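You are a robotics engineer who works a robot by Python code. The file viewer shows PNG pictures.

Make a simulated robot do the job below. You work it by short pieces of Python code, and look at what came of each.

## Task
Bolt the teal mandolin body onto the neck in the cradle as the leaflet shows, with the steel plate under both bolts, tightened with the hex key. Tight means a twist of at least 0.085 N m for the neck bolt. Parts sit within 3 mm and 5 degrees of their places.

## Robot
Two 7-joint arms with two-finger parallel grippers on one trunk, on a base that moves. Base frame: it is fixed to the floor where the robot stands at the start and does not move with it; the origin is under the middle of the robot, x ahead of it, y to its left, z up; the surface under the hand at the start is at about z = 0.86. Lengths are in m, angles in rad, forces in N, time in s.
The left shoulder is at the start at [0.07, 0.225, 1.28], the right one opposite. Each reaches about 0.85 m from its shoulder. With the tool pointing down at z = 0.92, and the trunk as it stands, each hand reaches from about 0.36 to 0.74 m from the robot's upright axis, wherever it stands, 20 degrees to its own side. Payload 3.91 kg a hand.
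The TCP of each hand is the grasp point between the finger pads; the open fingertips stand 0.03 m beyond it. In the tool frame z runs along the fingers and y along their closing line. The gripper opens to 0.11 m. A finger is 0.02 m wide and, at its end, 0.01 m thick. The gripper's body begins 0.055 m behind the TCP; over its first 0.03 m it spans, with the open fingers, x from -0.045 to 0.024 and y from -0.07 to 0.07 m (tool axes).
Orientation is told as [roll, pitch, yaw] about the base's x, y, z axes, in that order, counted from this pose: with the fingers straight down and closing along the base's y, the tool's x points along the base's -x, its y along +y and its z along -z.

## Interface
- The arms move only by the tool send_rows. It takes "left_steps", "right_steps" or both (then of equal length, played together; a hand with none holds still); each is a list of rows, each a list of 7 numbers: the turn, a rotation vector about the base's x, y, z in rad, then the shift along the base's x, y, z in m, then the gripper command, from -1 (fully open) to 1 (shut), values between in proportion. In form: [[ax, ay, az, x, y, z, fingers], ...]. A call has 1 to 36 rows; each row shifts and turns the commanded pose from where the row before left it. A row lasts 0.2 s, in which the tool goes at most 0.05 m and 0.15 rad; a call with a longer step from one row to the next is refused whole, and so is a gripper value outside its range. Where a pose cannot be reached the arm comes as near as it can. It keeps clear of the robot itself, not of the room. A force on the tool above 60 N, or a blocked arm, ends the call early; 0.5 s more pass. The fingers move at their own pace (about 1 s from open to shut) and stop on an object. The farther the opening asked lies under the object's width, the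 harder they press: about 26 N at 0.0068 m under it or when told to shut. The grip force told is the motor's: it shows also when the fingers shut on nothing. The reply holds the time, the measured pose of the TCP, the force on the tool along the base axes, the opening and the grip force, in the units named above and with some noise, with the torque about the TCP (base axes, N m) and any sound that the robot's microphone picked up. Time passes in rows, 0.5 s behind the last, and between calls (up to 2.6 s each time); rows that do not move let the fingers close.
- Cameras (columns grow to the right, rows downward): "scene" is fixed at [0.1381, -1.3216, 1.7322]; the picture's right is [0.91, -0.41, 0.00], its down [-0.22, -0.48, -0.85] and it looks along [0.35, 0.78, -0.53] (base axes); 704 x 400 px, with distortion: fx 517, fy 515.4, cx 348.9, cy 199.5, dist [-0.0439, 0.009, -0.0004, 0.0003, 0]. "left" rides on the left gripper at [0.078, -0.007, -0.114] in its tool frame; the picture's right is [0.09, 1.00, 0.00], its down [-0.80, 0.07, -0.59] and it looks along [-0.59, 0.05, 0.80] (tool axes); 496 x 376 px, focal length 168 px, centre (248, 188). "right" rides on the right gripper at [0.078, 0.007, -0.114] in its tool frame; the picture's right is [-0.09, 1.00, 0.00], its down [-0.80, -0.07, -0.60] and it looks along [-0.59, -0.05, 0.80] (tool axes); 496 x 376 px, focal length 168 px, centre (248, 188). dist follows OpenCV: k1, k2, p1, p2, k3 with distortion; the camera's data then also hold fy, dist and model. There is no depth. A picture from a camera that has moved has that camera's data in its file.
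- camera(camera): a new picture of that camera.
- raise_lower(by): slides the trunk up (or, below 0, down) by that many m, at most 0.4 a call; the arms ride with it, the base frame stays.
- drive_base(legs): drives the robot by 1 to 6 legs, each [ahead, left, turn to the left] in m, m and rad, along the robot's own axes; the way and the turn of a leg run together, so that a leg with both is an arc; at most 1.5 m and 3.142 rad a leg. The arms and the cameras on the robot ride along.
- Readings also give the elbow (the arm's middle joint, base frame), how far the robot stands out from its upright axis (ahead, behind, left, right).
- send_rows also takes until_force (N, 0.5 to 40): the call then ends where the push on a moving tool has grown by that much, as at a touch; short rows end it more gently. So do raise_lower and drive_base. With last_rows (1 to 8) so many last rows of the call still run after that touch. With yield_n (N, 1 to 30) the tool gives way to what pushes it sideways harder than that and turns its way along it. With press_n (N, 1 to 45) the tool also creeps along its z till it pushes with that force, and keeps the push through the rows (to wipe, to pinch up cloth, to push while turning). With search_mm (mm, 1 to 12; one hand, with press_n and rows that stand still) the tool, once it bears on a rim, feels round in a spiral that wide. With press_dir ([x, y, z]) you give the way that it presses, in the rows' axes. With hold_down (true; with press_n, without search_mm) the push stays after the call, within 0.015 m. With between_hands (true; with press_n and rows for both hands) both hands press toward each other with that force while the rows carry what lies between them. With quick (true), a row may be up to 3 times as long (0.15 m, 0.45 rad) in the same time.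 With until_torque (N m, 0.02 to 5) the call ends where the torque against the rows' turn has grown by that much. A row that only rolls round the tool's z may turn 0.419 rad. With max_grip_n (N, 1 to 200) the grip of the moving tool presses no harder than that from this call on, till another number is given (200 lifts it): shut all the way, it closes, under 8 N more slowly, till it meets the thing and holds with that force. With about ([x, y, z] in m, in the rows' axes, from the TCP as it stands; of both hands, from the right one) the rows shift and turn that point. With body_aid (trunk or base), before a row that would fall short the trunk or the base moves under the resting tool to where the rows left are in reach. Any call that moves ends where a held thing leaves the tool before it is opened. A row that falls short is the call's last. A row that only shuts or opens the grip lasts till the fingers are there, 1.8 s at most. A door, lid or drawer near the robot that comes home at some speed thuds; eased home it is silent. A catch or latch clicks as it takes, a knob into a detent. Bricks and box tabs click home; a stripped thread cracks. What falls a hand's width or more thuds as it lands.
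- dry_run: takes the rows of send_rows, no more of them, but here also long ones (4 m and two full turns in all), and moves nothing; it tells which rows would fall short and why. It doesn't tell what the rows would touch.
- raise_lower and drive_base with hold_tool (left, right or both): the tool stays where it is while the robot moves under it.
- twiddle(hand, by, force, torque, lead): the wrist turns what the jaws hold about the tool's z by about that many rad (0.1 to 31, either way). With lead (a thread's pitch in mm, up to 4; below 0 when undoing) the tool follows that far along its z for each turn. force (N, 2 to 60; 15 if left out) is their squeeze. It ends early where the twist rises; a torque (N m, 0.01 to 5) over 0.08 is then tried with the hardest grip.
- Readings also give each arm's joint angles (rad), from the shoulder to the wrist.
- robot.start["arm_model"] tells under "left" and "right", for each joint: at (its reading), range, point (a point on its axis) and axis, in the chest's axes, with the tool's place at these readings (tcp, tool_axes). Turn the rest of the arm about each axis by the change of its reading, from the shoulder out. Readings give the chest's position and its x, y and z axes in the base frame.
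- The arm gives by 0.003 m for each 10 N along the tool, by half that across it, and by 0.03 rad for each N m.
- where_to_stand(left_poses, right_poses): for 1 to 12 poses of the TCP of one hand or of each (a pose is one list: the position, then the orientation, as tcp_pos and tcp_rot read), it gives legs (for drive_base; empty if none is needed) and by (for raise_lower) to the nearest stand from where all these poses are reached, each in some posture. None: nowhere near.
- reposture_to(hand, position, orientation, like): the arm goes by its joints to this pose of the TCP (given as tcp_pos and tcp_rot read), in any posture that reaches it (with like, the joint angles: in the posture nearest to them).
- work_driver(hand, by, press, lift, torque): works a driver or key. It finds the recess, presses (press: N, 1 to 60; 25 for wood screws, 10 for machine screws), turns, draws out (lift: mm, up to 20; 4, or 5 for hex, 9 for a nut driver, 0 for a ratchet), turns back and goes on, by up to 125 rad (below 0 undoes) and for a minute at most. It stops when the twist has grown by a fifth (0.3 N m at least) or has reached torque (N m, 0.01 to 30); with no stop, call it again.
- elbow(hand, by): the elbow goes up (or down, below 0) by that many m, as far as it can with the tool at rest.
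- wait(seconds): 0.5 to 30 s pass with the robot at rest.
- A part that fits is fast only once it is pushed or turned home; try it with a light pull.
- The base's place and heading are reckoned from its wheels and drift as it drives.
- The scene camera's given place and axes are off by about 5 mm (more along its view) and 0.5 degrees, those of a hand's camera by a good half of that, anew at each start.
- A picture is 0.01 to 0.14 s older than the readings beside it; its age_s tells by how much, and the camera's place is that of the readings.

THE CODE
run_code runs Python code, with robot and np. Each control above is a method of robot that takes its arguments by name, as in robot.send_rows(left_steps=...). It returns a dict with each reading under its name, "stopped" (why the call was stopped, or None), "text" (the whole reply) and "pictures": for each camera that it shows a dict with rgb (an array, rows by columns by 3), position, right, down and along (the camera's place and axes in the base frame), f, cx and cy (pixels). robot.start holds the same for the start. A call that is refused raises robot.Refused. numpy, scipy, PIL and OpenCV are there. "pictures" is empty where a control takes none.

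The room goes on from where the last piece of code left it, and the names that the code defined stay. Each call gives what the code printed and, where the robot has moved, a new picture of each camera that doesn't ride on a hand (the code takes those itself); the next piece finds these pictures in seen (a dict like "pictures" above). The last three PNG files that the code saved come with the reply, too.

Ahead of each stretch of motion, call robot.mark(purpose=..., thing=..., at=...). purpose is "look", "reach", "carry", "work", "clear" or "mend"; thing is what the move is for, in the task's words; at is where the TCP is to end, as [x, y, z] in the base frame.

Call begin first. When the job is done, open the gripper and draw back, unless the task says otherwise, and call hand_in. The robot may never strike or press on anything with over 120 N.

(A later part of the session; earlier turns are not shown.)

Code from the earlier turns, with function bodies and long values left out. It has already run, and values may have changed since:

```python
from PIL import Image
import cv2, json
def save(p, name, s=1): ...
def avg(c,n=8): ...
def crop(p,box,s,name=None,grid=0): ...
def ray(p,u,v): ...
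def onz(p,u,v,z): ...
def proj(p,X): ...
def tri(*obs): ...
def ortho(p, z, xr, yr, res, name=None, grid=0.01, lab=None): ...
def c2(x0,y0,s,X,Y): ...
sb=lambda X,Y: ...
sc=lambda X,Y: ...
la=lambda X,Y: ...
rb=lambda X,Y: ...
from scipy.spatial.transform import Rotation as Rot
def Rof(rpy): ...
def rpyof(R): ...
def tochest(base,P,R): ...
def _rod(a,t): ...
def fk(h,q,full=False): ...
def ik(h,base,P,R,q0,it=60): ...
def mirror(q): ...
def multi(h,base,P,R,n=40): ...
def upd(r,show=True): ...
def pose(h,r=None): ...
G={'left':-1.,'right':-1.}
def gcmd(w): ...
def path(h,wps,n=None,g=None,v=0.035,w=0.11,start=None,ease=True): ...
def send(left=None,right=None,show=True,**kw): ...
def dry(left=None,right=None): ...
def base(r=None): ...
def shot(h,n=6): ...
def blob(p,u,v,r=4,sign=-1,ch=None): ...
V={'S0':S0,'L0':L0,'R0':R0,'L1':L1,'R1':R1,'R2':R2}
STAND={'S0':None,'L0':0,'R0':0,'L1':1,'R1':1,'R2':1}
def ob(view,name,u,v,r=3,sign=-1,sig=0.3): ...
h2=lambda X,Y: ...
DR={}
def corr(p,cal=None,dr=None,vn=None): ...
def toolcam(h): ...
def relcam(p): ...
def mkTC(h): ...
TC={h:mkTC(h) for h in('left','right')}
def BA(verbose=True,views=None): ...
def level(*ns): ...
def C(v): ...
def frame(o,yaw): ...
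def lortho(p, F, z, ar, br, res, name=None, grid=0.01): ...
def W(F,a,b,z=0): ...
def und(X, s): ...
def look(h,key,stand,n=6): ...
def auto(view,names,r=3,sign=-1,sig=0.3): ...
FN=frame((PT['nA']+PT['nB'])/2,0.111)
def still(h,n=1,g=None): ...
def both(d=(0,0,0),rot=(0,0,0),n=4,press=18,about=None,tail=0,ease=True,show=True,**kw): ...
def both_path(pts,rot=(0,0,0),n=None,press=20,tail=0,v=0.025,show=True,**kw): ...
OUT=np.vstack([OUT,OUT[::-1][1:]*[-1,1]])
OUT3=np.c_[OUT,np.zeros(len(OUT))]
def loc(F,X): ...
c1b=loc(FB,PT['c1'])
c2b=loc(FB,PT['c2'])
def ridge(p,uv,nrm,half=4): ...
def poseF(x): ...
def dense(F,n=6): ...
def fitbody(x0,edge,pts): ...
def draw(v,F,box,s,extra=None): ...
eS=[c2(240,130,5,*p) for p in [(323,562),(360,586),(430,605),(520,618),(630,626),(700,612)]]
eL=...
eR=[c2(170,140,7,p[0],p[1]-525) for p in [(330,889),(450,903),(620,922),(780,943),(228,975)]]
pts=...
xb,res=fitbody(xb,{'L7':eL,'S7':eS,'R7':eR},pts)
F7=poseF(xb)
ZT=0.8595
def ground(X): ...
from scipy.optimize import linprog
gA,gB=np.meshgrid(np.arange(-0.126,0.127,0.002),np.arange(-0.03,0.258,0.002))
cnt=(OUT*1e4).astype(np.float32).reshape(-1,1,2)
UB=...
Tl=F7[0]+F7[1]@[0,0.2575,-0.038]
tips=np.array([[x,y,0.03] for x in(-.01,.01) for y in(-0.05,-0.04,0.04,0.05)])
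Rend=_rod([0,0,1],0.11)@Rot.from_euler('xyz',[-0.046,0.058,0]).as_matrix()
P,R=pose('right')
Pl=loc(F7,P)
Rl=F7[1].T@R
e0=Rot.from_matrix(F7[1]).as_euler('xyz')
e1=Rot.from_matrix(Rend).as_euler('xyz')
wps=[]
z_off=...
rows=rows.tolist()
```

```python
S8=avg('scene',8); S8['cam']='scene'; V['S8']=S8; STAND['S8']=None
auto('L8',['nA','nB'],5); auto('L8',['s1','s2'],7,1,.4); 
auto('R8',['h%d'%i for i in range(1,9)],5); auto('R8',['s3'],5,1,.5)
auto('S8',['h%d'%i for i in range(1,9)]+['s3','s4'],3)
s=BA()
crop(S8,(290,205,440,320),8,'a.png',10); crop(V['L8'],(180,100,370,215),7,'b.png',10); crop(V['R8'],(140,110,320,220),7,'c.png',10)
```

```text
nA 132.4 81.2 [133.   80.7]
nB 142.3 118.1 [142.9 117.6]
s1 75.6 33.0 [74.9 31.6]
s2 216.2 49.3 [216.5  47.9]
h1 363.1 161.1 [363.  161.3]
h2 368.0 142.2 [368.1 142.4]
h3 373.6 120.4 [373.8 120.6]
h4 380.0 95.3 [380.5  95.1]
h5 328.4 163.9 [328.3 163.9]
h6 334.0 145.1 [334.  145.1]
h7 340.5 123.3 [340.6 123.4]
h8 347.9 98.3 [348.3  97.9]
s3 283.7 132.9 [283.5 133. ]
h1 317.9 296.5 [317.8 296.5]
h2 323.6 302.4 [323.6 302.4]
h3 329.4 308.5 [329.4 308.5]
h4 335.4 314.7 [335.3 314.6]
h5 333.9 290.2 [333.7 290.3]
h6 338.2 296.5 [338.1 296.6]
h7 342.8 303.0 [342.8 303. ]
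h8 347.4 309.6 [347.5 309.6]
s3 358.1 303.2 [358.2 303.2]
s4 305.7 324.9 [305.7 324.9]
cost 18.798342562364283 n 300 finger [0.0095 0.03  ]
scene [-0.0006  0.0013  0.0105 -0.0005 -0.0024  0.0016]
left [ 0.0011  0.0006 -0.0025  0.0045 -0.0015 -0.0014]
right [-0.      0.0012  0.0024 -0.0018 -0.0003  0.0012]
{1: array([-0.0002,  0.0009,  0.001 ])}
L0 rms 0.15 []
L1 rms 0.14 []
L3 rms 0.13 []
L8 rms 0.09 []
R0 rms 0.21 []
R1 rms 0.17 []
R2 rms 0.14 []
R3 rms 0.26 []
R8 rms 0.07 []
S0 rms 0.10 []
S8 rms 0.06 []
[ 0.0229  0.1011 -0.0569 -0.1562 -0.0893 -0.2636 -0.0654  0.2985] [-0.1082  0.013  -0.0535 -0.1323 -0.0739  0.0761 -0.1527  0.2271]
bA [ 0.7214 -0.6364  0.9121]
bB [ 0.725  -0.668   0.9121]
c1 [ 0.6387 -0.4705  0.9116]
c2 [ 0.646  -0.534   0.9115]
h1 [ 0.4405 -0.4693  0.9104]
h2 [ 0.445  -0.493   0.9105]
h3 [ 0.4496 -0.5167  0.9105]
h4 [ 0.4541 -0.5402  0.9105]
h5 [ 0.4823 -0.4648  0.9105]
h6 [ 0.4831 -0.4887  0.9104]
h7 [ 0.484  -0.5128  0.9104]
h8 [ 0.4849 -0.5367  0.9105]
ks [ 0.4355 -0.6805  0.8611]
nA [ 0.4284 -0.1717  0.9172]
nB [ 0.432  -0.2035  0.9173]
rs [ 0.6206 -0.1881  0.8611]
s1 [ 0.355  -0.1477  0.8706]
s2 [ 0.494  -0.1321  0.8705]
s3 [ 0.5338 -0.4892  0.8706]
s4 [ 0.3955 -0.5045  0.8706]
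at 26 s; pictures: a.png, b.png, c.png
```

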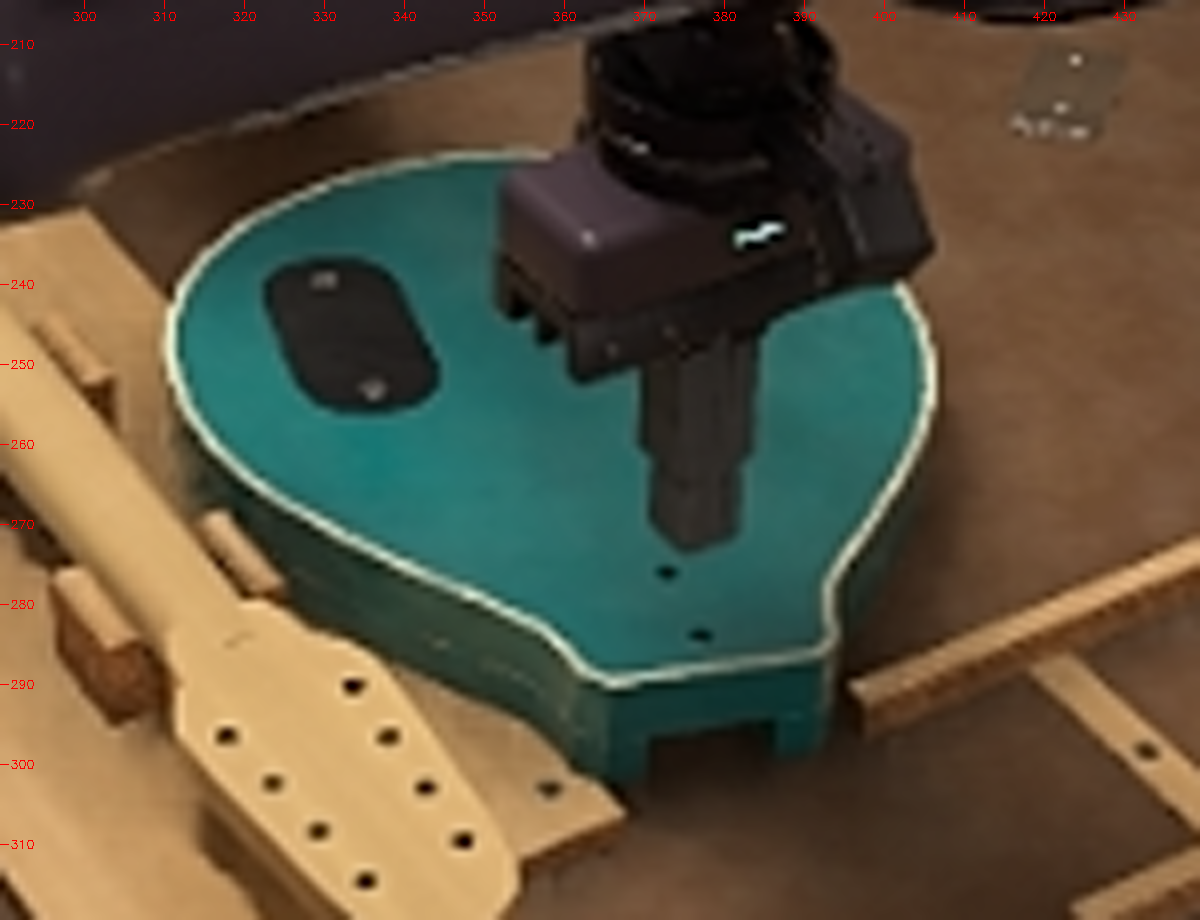

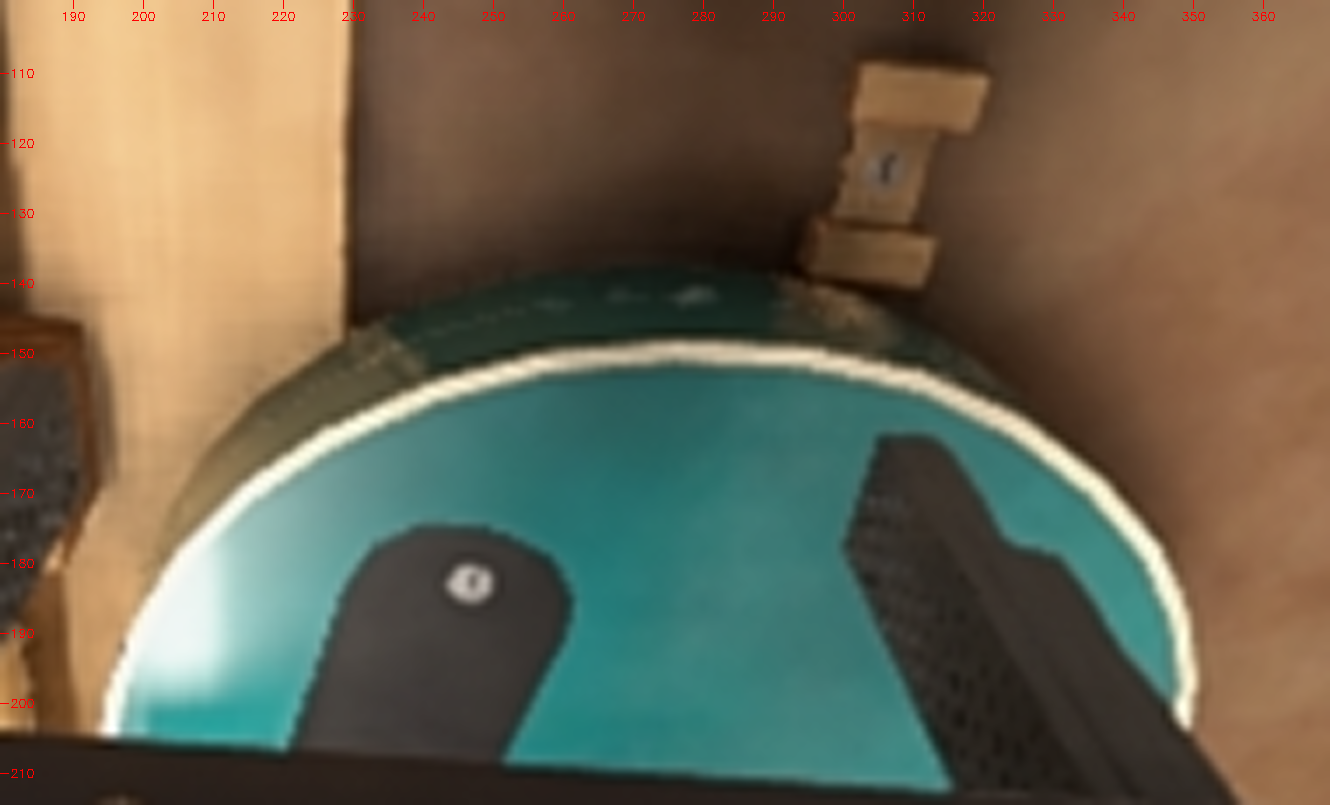

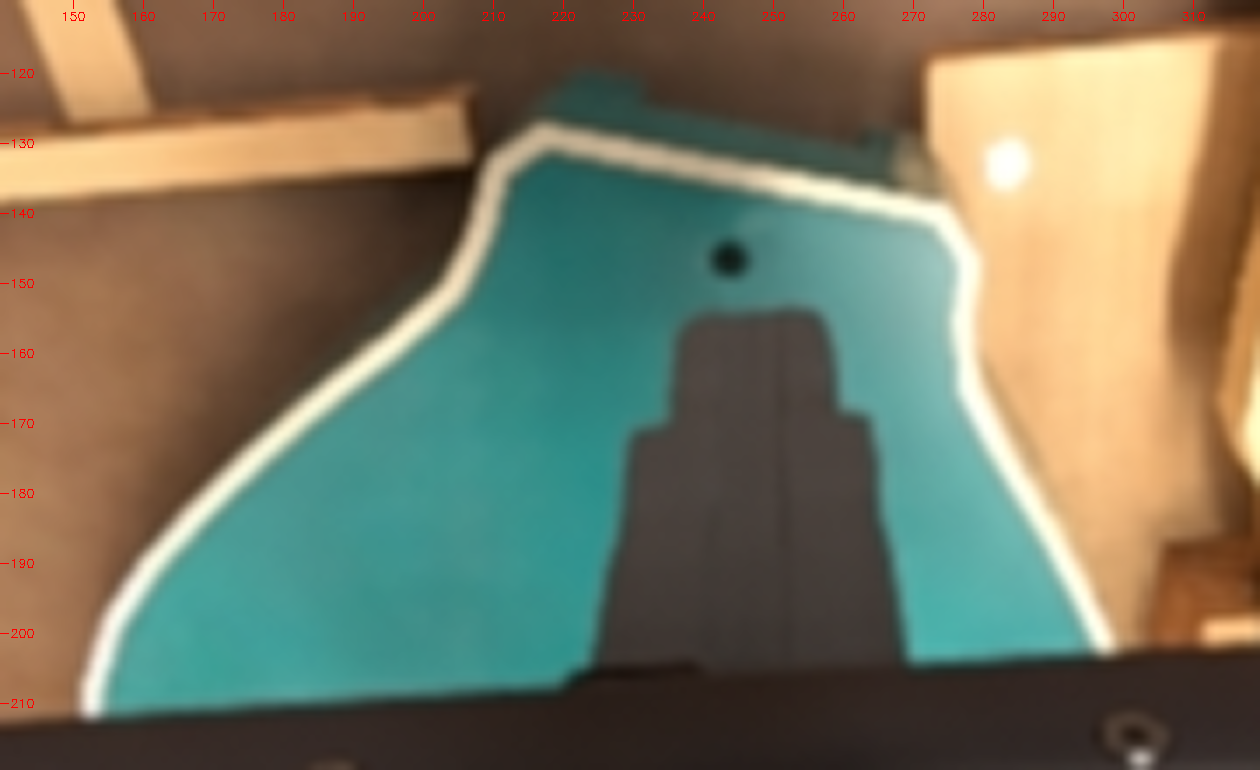

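```python
eL=[c2(180,100,7,*p) for p in [(112,715),(250,493),(350,423),(450,385),(560,360),(700,352),(850,366),(1000,425),(1100,495),(1185,680)]]
eR=[c2(140,110,7,*p) for p in [(600,147),(750,178),(900,210),(494,210),(400,332),(280,425),(150,555),(92,700),(963,330),(1000,450),(1080,595)]]
eS=[c2(290,205,8,*p) for p in [(170,340),(230,470),(350,535),(480,597),(700,672),(780,662),(870,520),(930,380),(300,197),(450,156),(220,247)]]
bAb=[0,0.016,0]; bBb=[0,-0.016,0]
pts=[('L8',c1b,blob(V['L8'],*c2(180,100,7,469,582),5,1)),('R8',bBb,blob(V['R8'],*c2(140,110,7,729,259),4)),
     ('S8',bAb,blob(S8,*c2(290,205,8,667,572),3)),('S8',bBb,blob(S8,*c2(290,205,8,700,635),3)),('S8',c1b,blob(S8,*c2(290,205,8,323,279),3,1)),('S8',c2b,blob(S8,*c2(290,205,8,373,389),3,1))]
xb,res=fitbody(np.array([0.58,-0.47,0.905,0,0.05,-0.1]),{'L8':eL,'S8':eS,'R8':eR},pts); print(xb,res.round(1)); F8=poseF(xb)
X=UB@F8[1].T+F8[0]; print('min clearance',(X[:,2]-ground(X)).min())
for a,b in [(-.041,-.02),(.041,-.02),(-.055,.246),(.055,.246),(0,.257),(-.124,.14),(.124,.14)]: print(a,b,W(F8,a,b,-0.038))
Image.fromarray(draw('R8',F8,(140,110,320,220),7)).save('a.png')
im=lortho(C('R8'),frame([0.6,-0.5,0.874],0),0,(-0.08,0.08),(-0.04,0.06),0.0002,'b.png',0.01)
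```

```text
[ 0.5892 -0.4668  0.9057 -0.0192  0.054  -0.1486] [ 0.8  0.1  0.8  0.4  0.1  0.1  0.3 -0.4  0.  -0.1  0.4  0.8 -0.5 -0.3
  0.2  0.5 -0.1 -0.   0.2  0.2  0.1  0.1 -0.6 -0.4 -0.6  0.8  1.5  1.5
  0.6  0.  -0.2 -0.2  0.3 -0.6 -0.   0.2  0.1 -0.2  0.1  0.1  0.   0.4
  0.1  0.1]
min clearance -0.00147973755202091
-0.041 -0.02 [ 0.5436 -0.481   0.8704]
0.041 -0.02 [ 0.6246 -0.4931  0.866 ]
-0.055 0.246 [ 0.5689 -0.2159  0.8661]
0.055 0.246 [ 0.6775 -0.2321  0.8601]
0 0.257 [ 0.6248 -0.2131  0.8629]
-0.124 0.14 [ 0.4852 -0.3105  0.8718]
0.124 0.14 [ 0.7301 -0.3471  0.8584]
at 26 s; pictures: a.png, b.png
```

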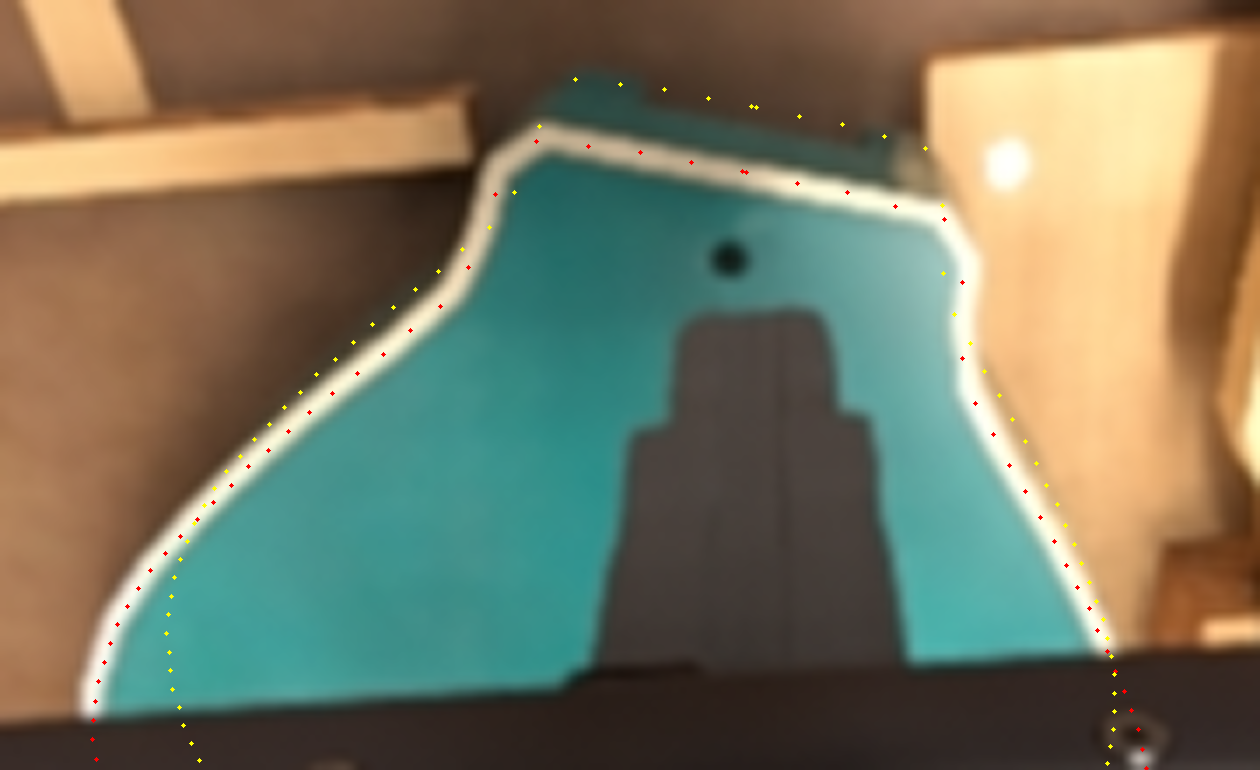

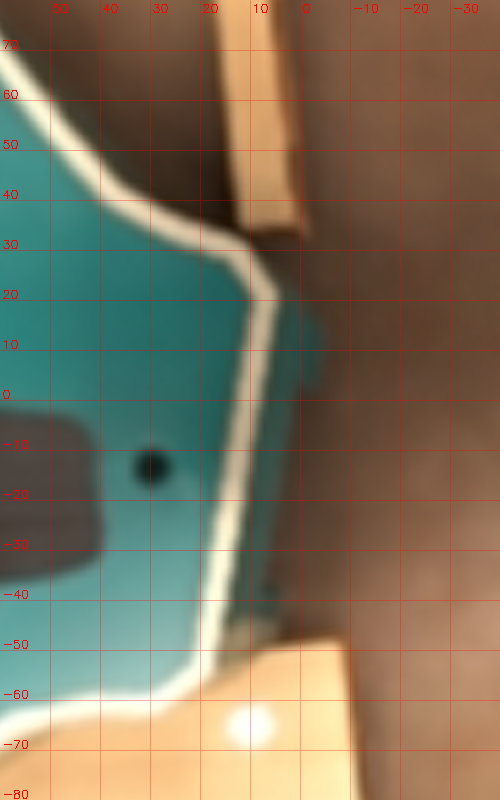

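```python
def undR(R,s): return _rod([0,0,1],-DR.get(s,np.zeros(3))[2])@R
RR=undR(F8[1],1)@Rof([0,0,np.pi/2]); RL=undR(F8[1],1)@Rof([0,0,-np.pi/2])
pR=und(W(F8,0,-0.018,0.0045),1); pL=und(W(F8,0,0.2635,-0.003),1); up=F8[1][:,2]
print(pR,pL,rpyof(RR),rpyof(RL))
G['right']=-1.
r1=path('right',[(pR+0.052*up,RR)],n=8); l1=path('left',[(pL+0.05*up+F8[1]@[0,0.005,0],RL)],n=8)
r2=path('right',[(pR,RR)],n=7,start=(pR+0.052*up,RR)); l2=path('left',[(pL,RL)],n=7,start=(pL+0.05*up+F8[1]@[0,0.005,0],RL))
dry(l1+l2,r1+r2)
robot.mark(purpose='mend',thing='teal mandolin body',at=[float(x) for x in pR])
r=send(l1+l2+still('left',1),r1+r2+still('right',1))
look('right','R9',1); look('left','L9',1)
print('right in body',loc(F8,pose('right')[0]),'left',loc(F8,pose('left')[0]))
Image.fromarray(draw('R9',F8,(170,140,330,215),7)).save('a.png'); Image.fromarray(draw('L9',F8,(170,140,330,215),7)).save('b.png')
```

```text
[ 0.5867 -0.4857  0.9106] [ 0.628  -0.2074  0.8977] [0.054  0.0192 1.4222] [-0.054  -0.0192 -1.7194]
every row is in reach
time: 30.3
left_tcp_pos: [0.6289, -0.2086, 0.8979]
left_tcp_rot: [-0.049, -0.018, -1.718]
left_contact_force: [-0.2, -0.3, 0.0]
left_wrist_torque: [0.02, -0.01, 0.01]
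left_opening: 0.1098
left_grasp_force: 0.0
left_joint angles: [1.749, 0.658, -2.215, 1.749, -1.035, 0.094, 0.913]
left_elbow: [0.4902, -0.0121, 1.3093]
right_tcp_pos: [0.5874, -0.4871, 0.9099]
right_tcp_rot: [0.049, 0.023, 1.418]
right_contact_force: [0.6, 0.4, 0.6]
right_wrist_torque: [0.0, -0.03, 0.01]
right_opening: 0.1102
right_grasp_force: 0.0
right_joint angles: [1.677, 0.398, -2.054, 1.799, -1.141, 0.044, 1.527]
right_elbow: [0.5253, -0.7296, 1.2978]
left joints allow a turn about the tool's z of: [4.014, -2.269]
right joints allow a turn about the tool's z of: [1.571, -4.712]
trunk travel left (down, up): [-0.774, 0.166]
robot x, y, heading: [0.169, -0.4076, -0.005]
stands out: [0.53, 0.265, 0.476, 0.396]
chest position: [0.1775, -0.4045, 1.2808]
chest axes: [[1.0, -0.0027, -0.0045], [0.0027, 1.0, -0.0004], [0.0045, 0.0004, 1.0]]
right in body [ 0.001  -0.0204  0.0038] left [ 0.0015  0.2614 -0.0028]
at 30 s; pictures: scene, a.png, b.png
```

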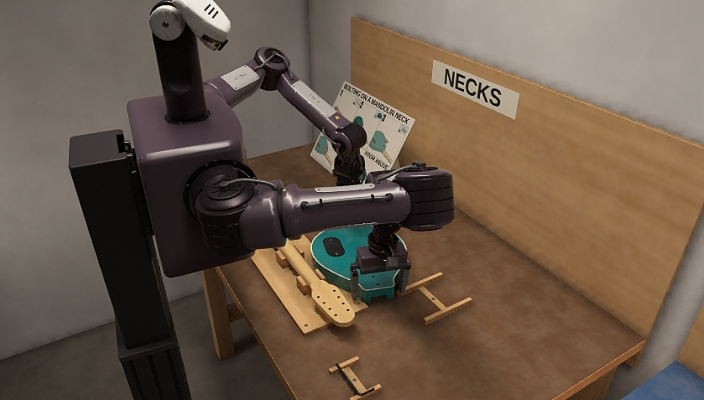

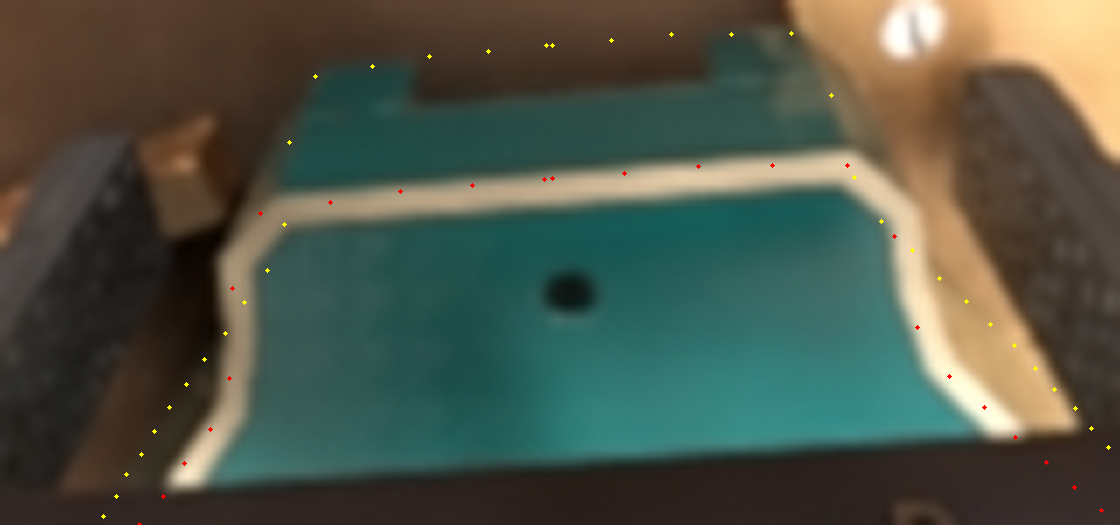

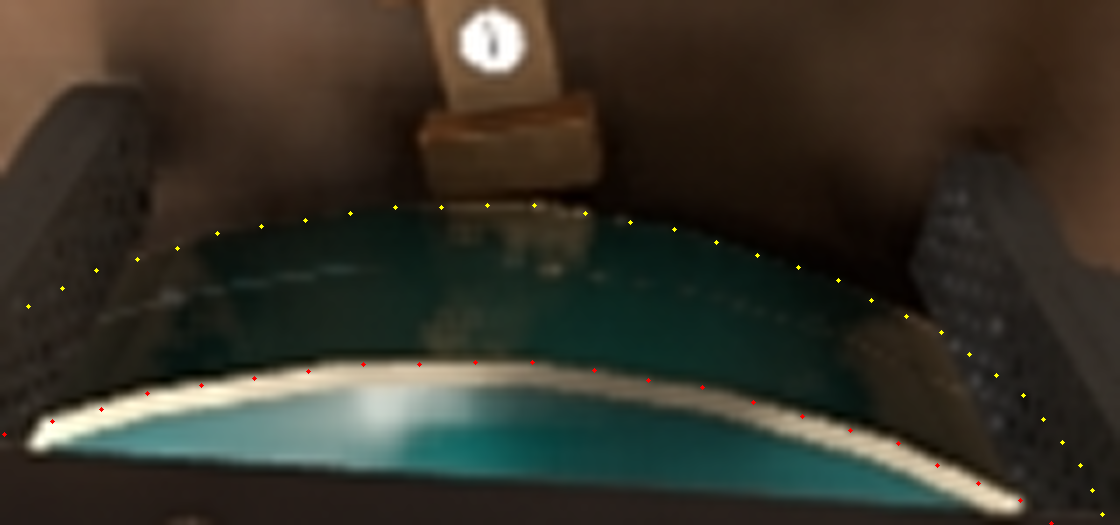

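```python
eL=[c2(170,140,7,*p) for p in [(80,424),(200,397),(360,374),(520,373),(700,399),(850,438),(980,488)]]
eR=[c2(170,140,7,*p) for p in [(330,208),(560,188),(800,169),(236,290),(238,370),(205,445),(910,270),(930,340),(975,398)]]
pts9=[p for p in pts if p[0]=='S8']+[('R9',bBb,blob(V['R9'],*c2(170,140,7,569,291),5)),('R8',bBb,pts[1][2]),pts[0]]
xb,res=fitbody(xb,{'L9':eL,'R9':eR},pts9); print(xb,res.round(1)); F9=poseF(xb)
print('right in body',loc(F9,pose('right')[0]),'left',loc(F9,pose('left')[0]))
RR=undR(F9[1],1)@Rof([0,0,np.pi/2]); RL=undR(F9[1],1)@Rof([0,0,-np.pi/2])
pR=und(W(F9,0,-0.0185,0.003),1); pL=und(W(F9,-0.0005,0.2575,-0.0035),1)
print(pR,pL)
ll=path('left',[(pL,RL)],n=3)+still('left',6); rr=path('right',[(pR,RR)],n=2)+still('right',7,1.0)
r=send(ll,rr)
```

```text
[ 0.5885 -0.4666  0.9066 -0.0143  0.062  -0.149 ] [-0.1 -0.2  0.1 -0.2 -0.3  0.1  0.4 -0.3 -0.9  0.1  0.2 -0.5  0.   0.
 -0.1 -0.  -0.1 -0.5 -0.2 -0.1 -0.2 -0.3 -0.1 -0.5 -0.5  0.1  0.5  0.6
  0.   0.1]
right in body [ 0.0017 -0.0205  0.0031] left [ 0.0022  0.2613 -0.0048]
[ 0.586  -0.486   0.9098] [ 0.6261 -0.213   0.8994]
time: 32.3
left_tcp_pos: [0.6257, -0.2137, 0.8983]
left_tcp_rot: [-0.068, -0.015, -1.718]
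left_contact_force: [0.0, 0.1, -0.1]
left_mean force: [-0.02, 0.27, -0.18]
left_wrist_torque: [-0.04, -0.04, 0.02]
left_opening: 0.1098
left_grasp_force: 0.0
left_joint angles: [1.749, 0.641, -2.206, 1.745, -1.054, 0.112, 0.929]
left_elbow: [0.4912, -0.0151, 1.3108]
right_tcp_pos: [0.5854, -0.4876, 0.9099]
right_tcp_rot: [0.06, 0.005, 1.416]
right_contact_force: [0.6, -0.1, 0.5]
right_mean force: [-0.25, 0.05, 0.09]
right_wrist_torque: [-0.01, -0.1, -0.01]
right_opening: 0.0888
right_grasp_force: 25.1
right_joint angles: [1.688, 0.407, -2.066, 1.81, -1.119, 0.059, 1.527]
right_elbow: [0.5231, -0.734, 1.3041]
left joints allow a turn about the tool's z of: [4.014, -2.269]
right joints allow a turn about the tool's z of: [1.571, -4.712]
trunk travel left (down, up): [-0.774, 0.166]
robot x, y, heading: [0.169, -0.4076, -0.005]
stands out: [0.529, 0.265, 0.471, 0.399]
chest position: [0.1783, -0.4037, 1.2792]
chest axes: [[1.0, -0.0027, -0.0047], [0.0027, 1.0, -0.0004], [0.0047, 0.0004, 1.0]]
at 32 s; pictures: scene
```

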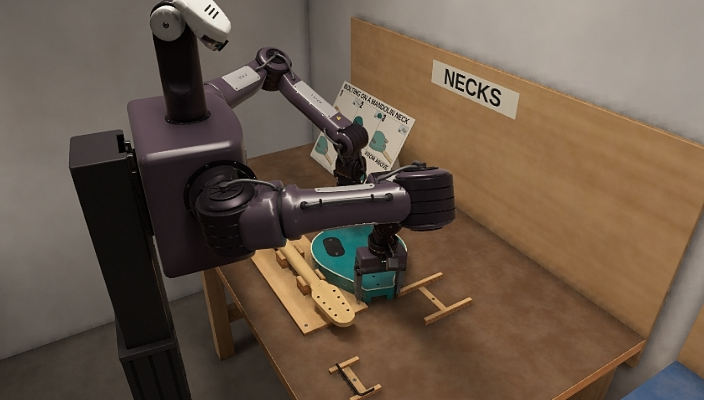

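```python
def brief(r):
    print('t',r['time'],'stopped',r['stopped'])
    for h in('left','right'):
        print(h,r[h+'_tcp_pos'],r[h+'_tcp_rot'],'F',r.get(h+'_mean force',r[h+'_contact_force']),'T',r[h+'_wrist_torque'],'open',r[h+'_opening'],r[h+'_grasp_force'])
    known=('time','left_','right_','trunk travel','robot x','stands out','chest','left joints','right joints')
    for l in r['text'].split('\n'):
        if not l.startswith(known): print('  !',l)
def both_rows(rows,press=32,about=None,**kw):
    ab=(pose('left')[0]-pose('right')[0])/2 if about is None else np.array(about)
    rows=[[float(x) for x in r] for r in rows]
    r=send([r+[G['left']] for r in rows],[r+[G['right']] for r in rows],between_hands=True,press_n=press,about=[float(x) for x in ab],show=False,**kw); brief(r); return r
Z6=[0.]*6
robot.mark(purpose='carry',thing='teal mandolin body',at=[0.585,-0.487,0.99])
r=both_rows([Z6]*8+[[0,0,0,0,0,0.002]]*5+[Z6]*3)
look('right','R10',1); look('left','L10',1)
def cmp(kr,kl,name='a.png'):
    a=np.vstack([crop(V[k],(170,130,330,215),5,grid=10) for k in kr]); b_=np.vstack([crop(V[k],(170,130,330,215),5,grid=10) for k in kl])
    Image.fromarray(np.hstack([a,b_])).save(name)
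cmp(('R9','R10'),('L9','L10'))
```

```text
t 36.0 stopped None
left [0.6254, -0.2131, 0.9054] [-0.073, 0.003, -1.71] F [5.36, 31.05, -5.4] T [-0.02, 0.09, -0.09] open 0.1098 0.2
right [0.5866, -0.4864, 0.9144] [0.066, 0.039, 1.421] F [-5.52, -31.24, -4.26] T [-0.22, -0.06, 0.31] open 0.0888 24.6
at 36 s; pictures: scene, a.png
```

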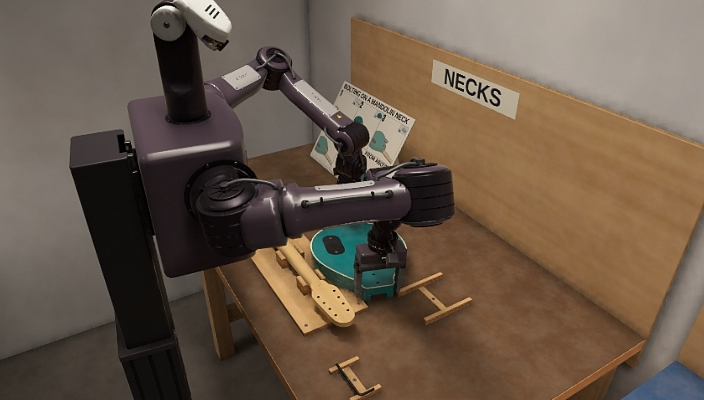

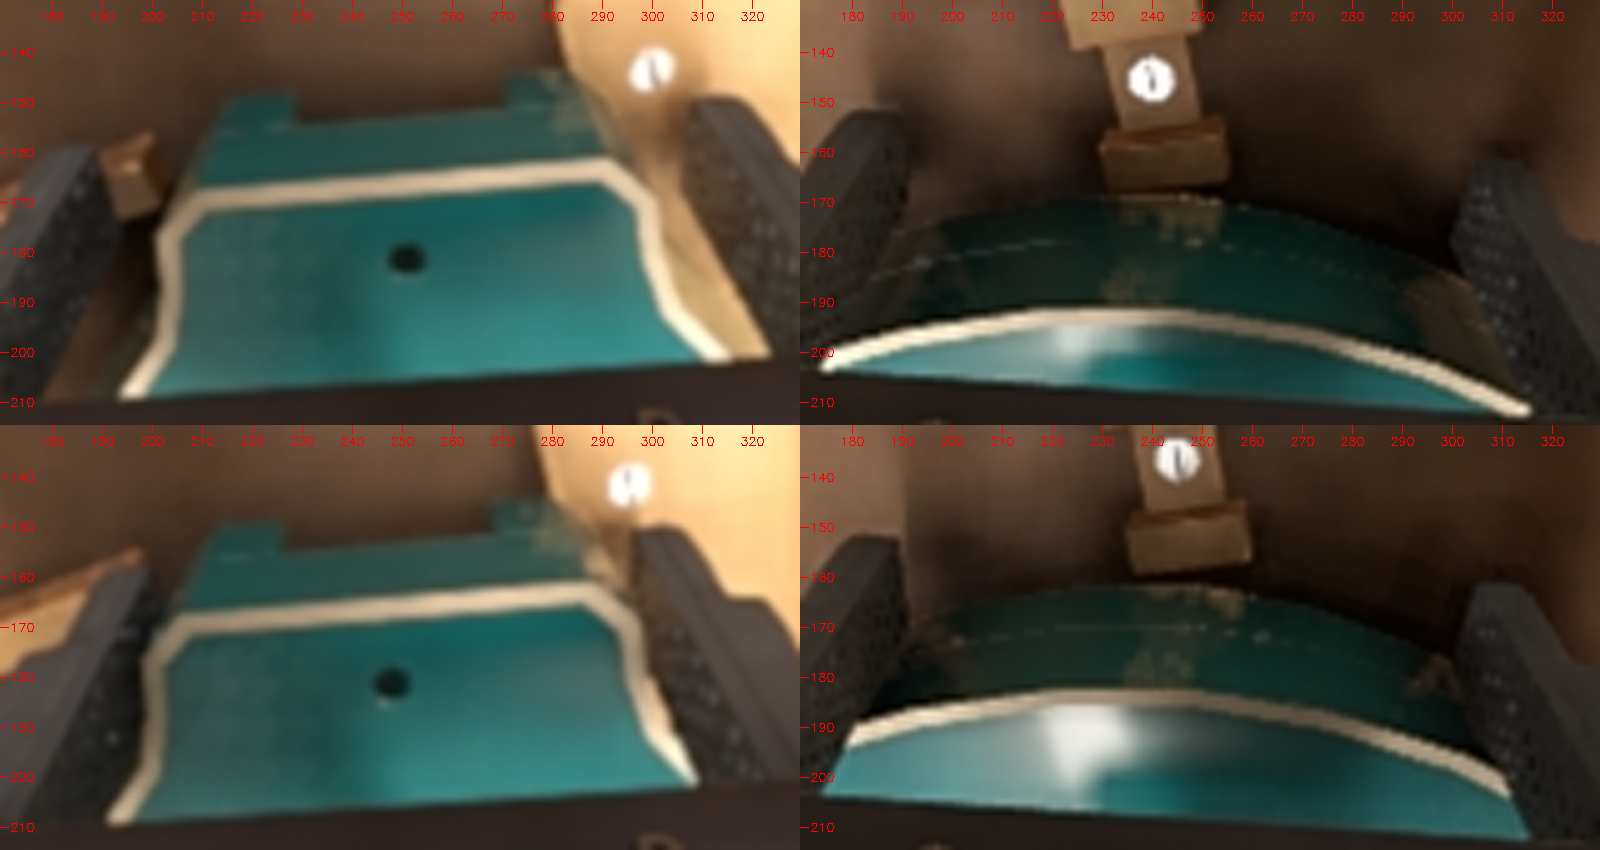

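```python
ax=F9[1][:,1]; rv=-0.066*ax+0.004*F9[1][:,0]
r=both_rows([[*(rv/8),0,0,0.0015]]*8+[Z6]*3)
look('right','R11',1); look('left','L11',1); cmp(('R10','R11'),('L10','L11'))
```

```text
t 38.5 stopped None
left [0.625, -0.2134, 0.9168] [-0.011, 0.006, -1.709] F [5.35, 31.66, -5.37] T [0.05, 0.12, -0.07] open 0.1098 0.4
right [0.5861, -0.486, 0.9278] [0.005, 0.04, 1.419] F [-5.22, -31.64, -4.46] T [-0.2, -0.09, 0.32] open 0.0888 25.3
at 38 s; pictures: scene, a.png
```

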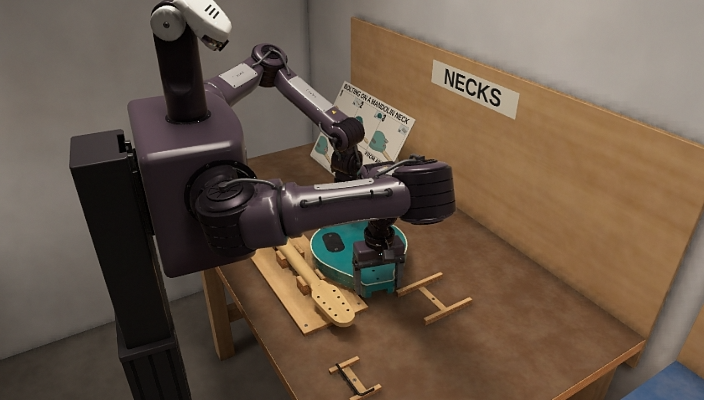

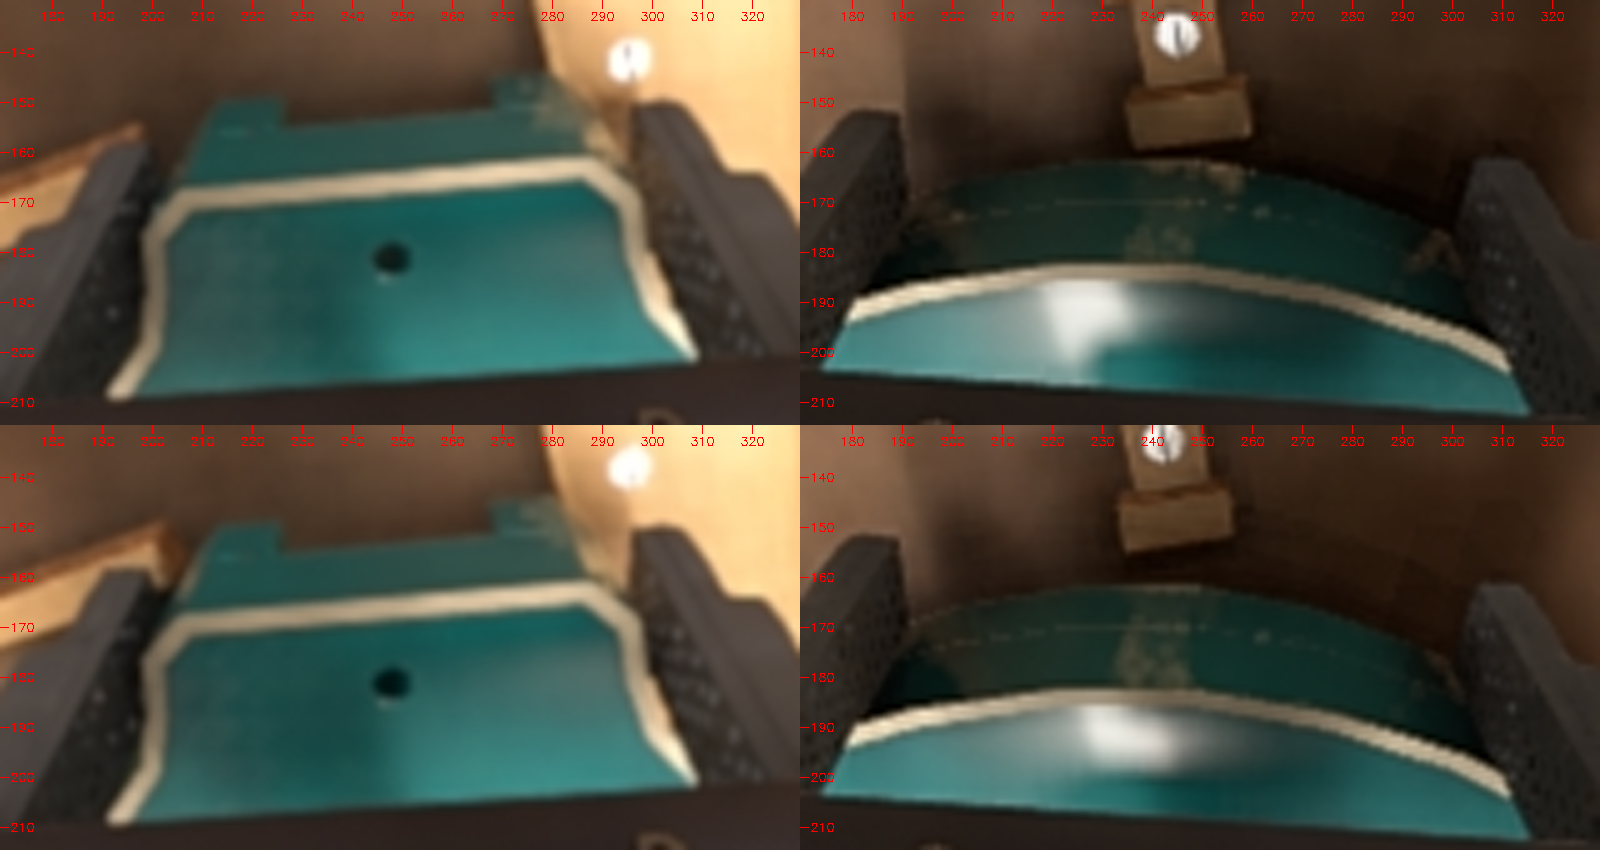

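```python
r=upd(robot.raise_lower(by=0.05),False); brief(r)
look('right','R12',1); look('left','L12',1); cmp(('R11','R12'),('L11','L12'))
def ridge_pts(v,F,idx,half=4):
    q=C(v); U=proj(q,OUT3@F[1].T+F[0]); out=[]
    for i in idx:
        t=U[min(i+1,len(U)-1)]-U[max(i-1,0)]; t/=np.linalg.norm(t); n=np.array([-t[1],t[0]])
        out.append(ridge(V[v],U[i],n,half)[0])
    return out
def heldfit(kr,kl,x0):
    eL=[c2(970-800,130,5,X-800,Y-425) for X,Y in [(880,723),(950,708),(1020,698),(1090,697),(1160,699),(1250,714),(1330,735),(1420,757),(1480,777)]]
    def rid(v,p,n): return ridge(V[v],np.array(p),np.array(n,float),5)[0]
    eL=[rid(kl,p,(0,1)) for p in eL]
    eR=[rid(kr,p,(0,1)) for p in [(212,168.5),(230,167),(248,166),(266,165),(283,163.7)]]+[rid(kr,p,(1,0)) for p in [(199.7,183),(200.3,192),(295.5,175),(297.3,184)]]
    x,res=fitbody(x0,{kl:eL,kr:eR},[(kr,bBb,blob(V[kr],248,181,5))]); return x,res
x12,res=heldfit('R12','L12',xb+[0,0,0.07,0,-0.06,0]); print(x12,res.round(1))
F12=poseF(x12); print('right in body',loc(F12,pose('right')[0]),'left',loc(F12,pose('left')[0]))
```

```text
t 39.7 stopped None
left [0.6259, -0.2131, 0.9683] [-0.011, 0.006, -1.709] F [4.5, 31.1, -5.3] T [0.0, 0.09, -0.19] open 0.1098 0.2
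right [0.5875, -0.4844, 0.9768] [0.005, 0.04, 1.419] F [-4.6, -31.2, -4.9] T [-0.22, -0.08, 0.24] open 0.0888 24.8
[ 0.5873 -0.4647  0.9724 -0.0064  0.0122 -0.1634] [ 0.7  0.3 -0.  -2.6 -3.8  0.5  0.4  0.4  0.2  0.1 -0.7 -0.5 -0.2  1.3
  0.1 -0.  -0.   0.5  0.3  0.5]
right in body [ 0.0033 -0.0194  0.0043] left [-0.0028  0.2546 -0.0025]
at 40 s; pictures: scene, a.png
```

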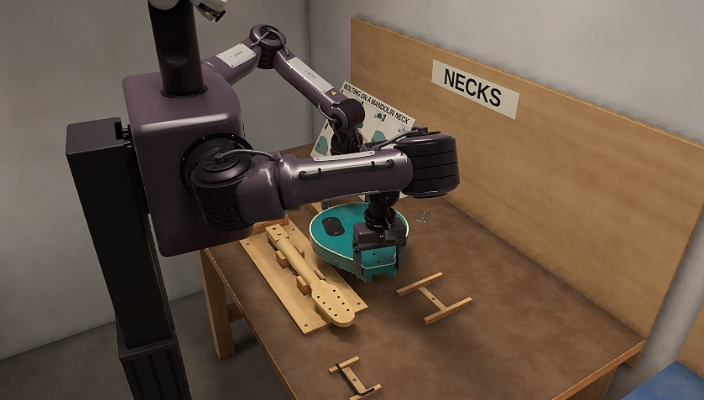

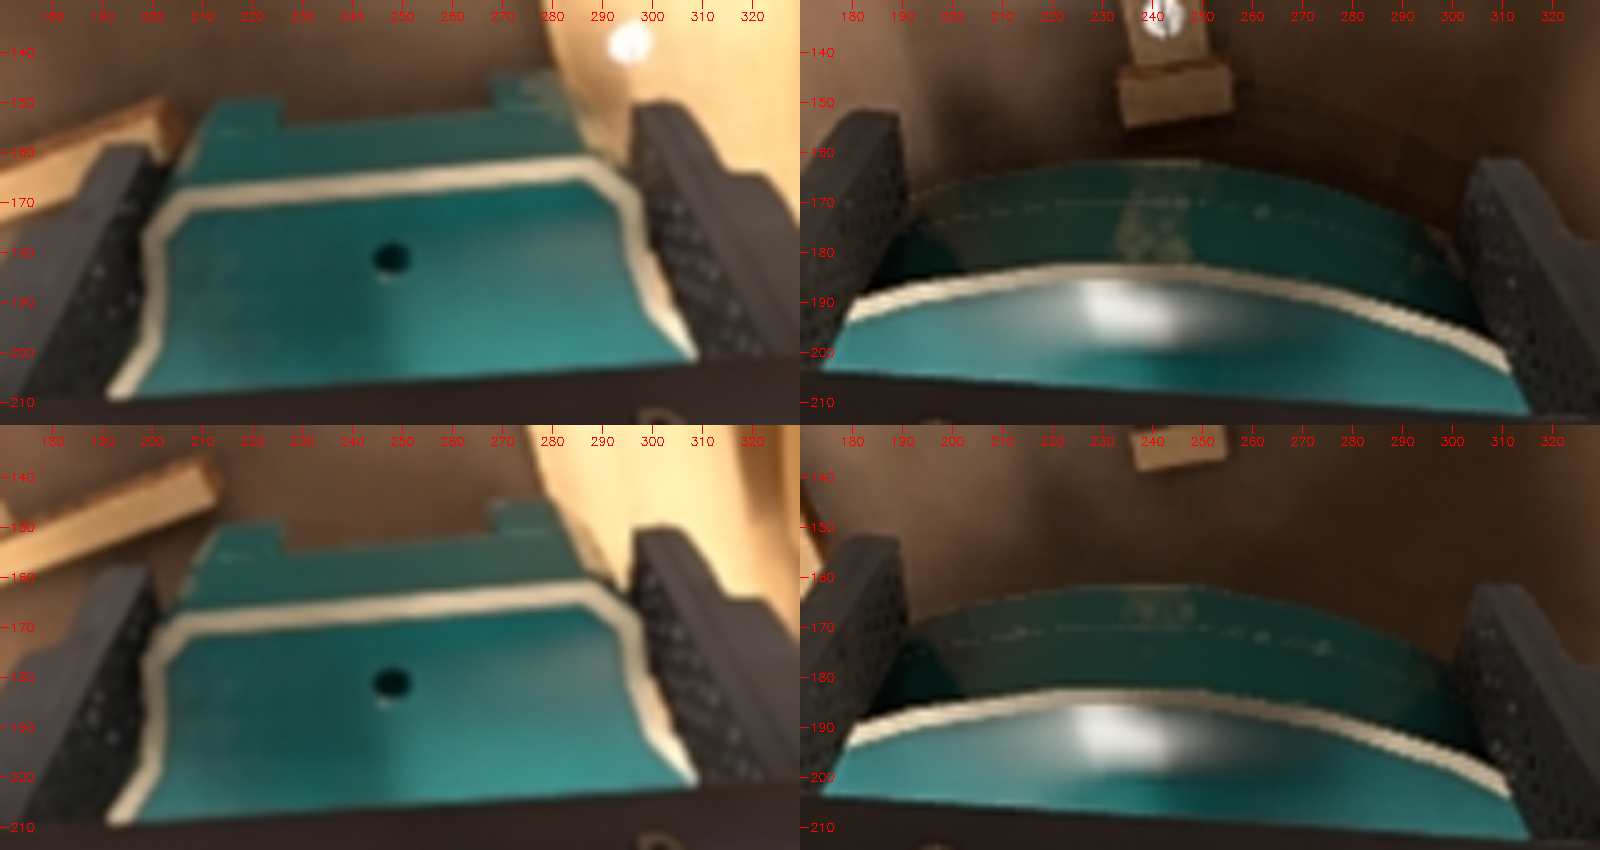

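```python
def tcp_from(p):
    h=p['cam']; t=TC[h]; Rc=np.array([p['right'],p['down'],p['along']]).T; U,_,Vt=np.linalg.svd(Rc); Rc=U@Vt
    R=Rc@np.array([t['right'],t['down'],t['along']]); return np.array(p['position'])-R@t['position'],R
for k in('R9','L9','R10','L10','R11','L11','R12','L12'):
    P,R=tcp_from(V[k]); h=V[k]['cam']; print(k,P,rpyof(R),V[k]['state'][h+'_tcp_pos'],V[k]['state'][h+'_tcp_rot'])
S12=avg('scene',6); S12['cam']='scene'; V['S12']=S12; STAND['S12']=None
Image.fromarray(draw('S12',F12,(300,190,420,290),8)).save('a.png')
Image.fromarray(np.vstack([draw('R12',F12,(170,140,330,215),7),draw('L12',F12,(170,140,330,215),7)])).save('b.png')
save(V['L12'],'c.png',2)
```

```text
R9 [ 0.5876 -0.4868  0.9103] [0.0506 0.0209 1.416 ] [0.5874, -0.4871, 0.9099] [0.049, 0.023, 1.418]
L9 [ 0.628  -0.2083  0.8979] [-0.0486 -0.0185 -1.7172] [0.6289, -0.2086, 0.8979] [-0.049, -0.018, -1.718]
R10 [ 0.5857 -0.486   0.9158] [0.0654 0.0392 1.424 ] [0.5866, -0.4864, 0.9144] [0.066, 0.039, 1.421]
L10 [ 0.6253 -0.2143  0.9057] [-0.0726  0.0022 -1.7099] [0.6254, -0.2131, 0.9054] [-0.073, 0.003, -1.71]
R11 [ 0.5859 -0.4849  0.928 ] [0.0038 0.0377 1.4206] [0.5861, -0.486, 0.9278] [0.005, 0.04, 1.419]
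L11 [ 0.6249 -0.2145  0.9186] [-0.0113  0.002  -1.7125] [0.625, -0.2134, 0.9168] [-0.011, 0.006, -1.709]
R12 [ 0.584  -0.485   0.9769] [0.0062 0.0366 1.42  ] [0.5875, -0.4844, 0.9768] [0.005, 0.04, 1.419]
L12 [ 0.6263 -0.2134  0.9676] [-0.0096  0.0063 -1.7131] [0.6259, -0.2131, 0.9683] [-0.011, 0.006, -1.709]
at 40 s; pictures: a.png, b.png, c.png
```

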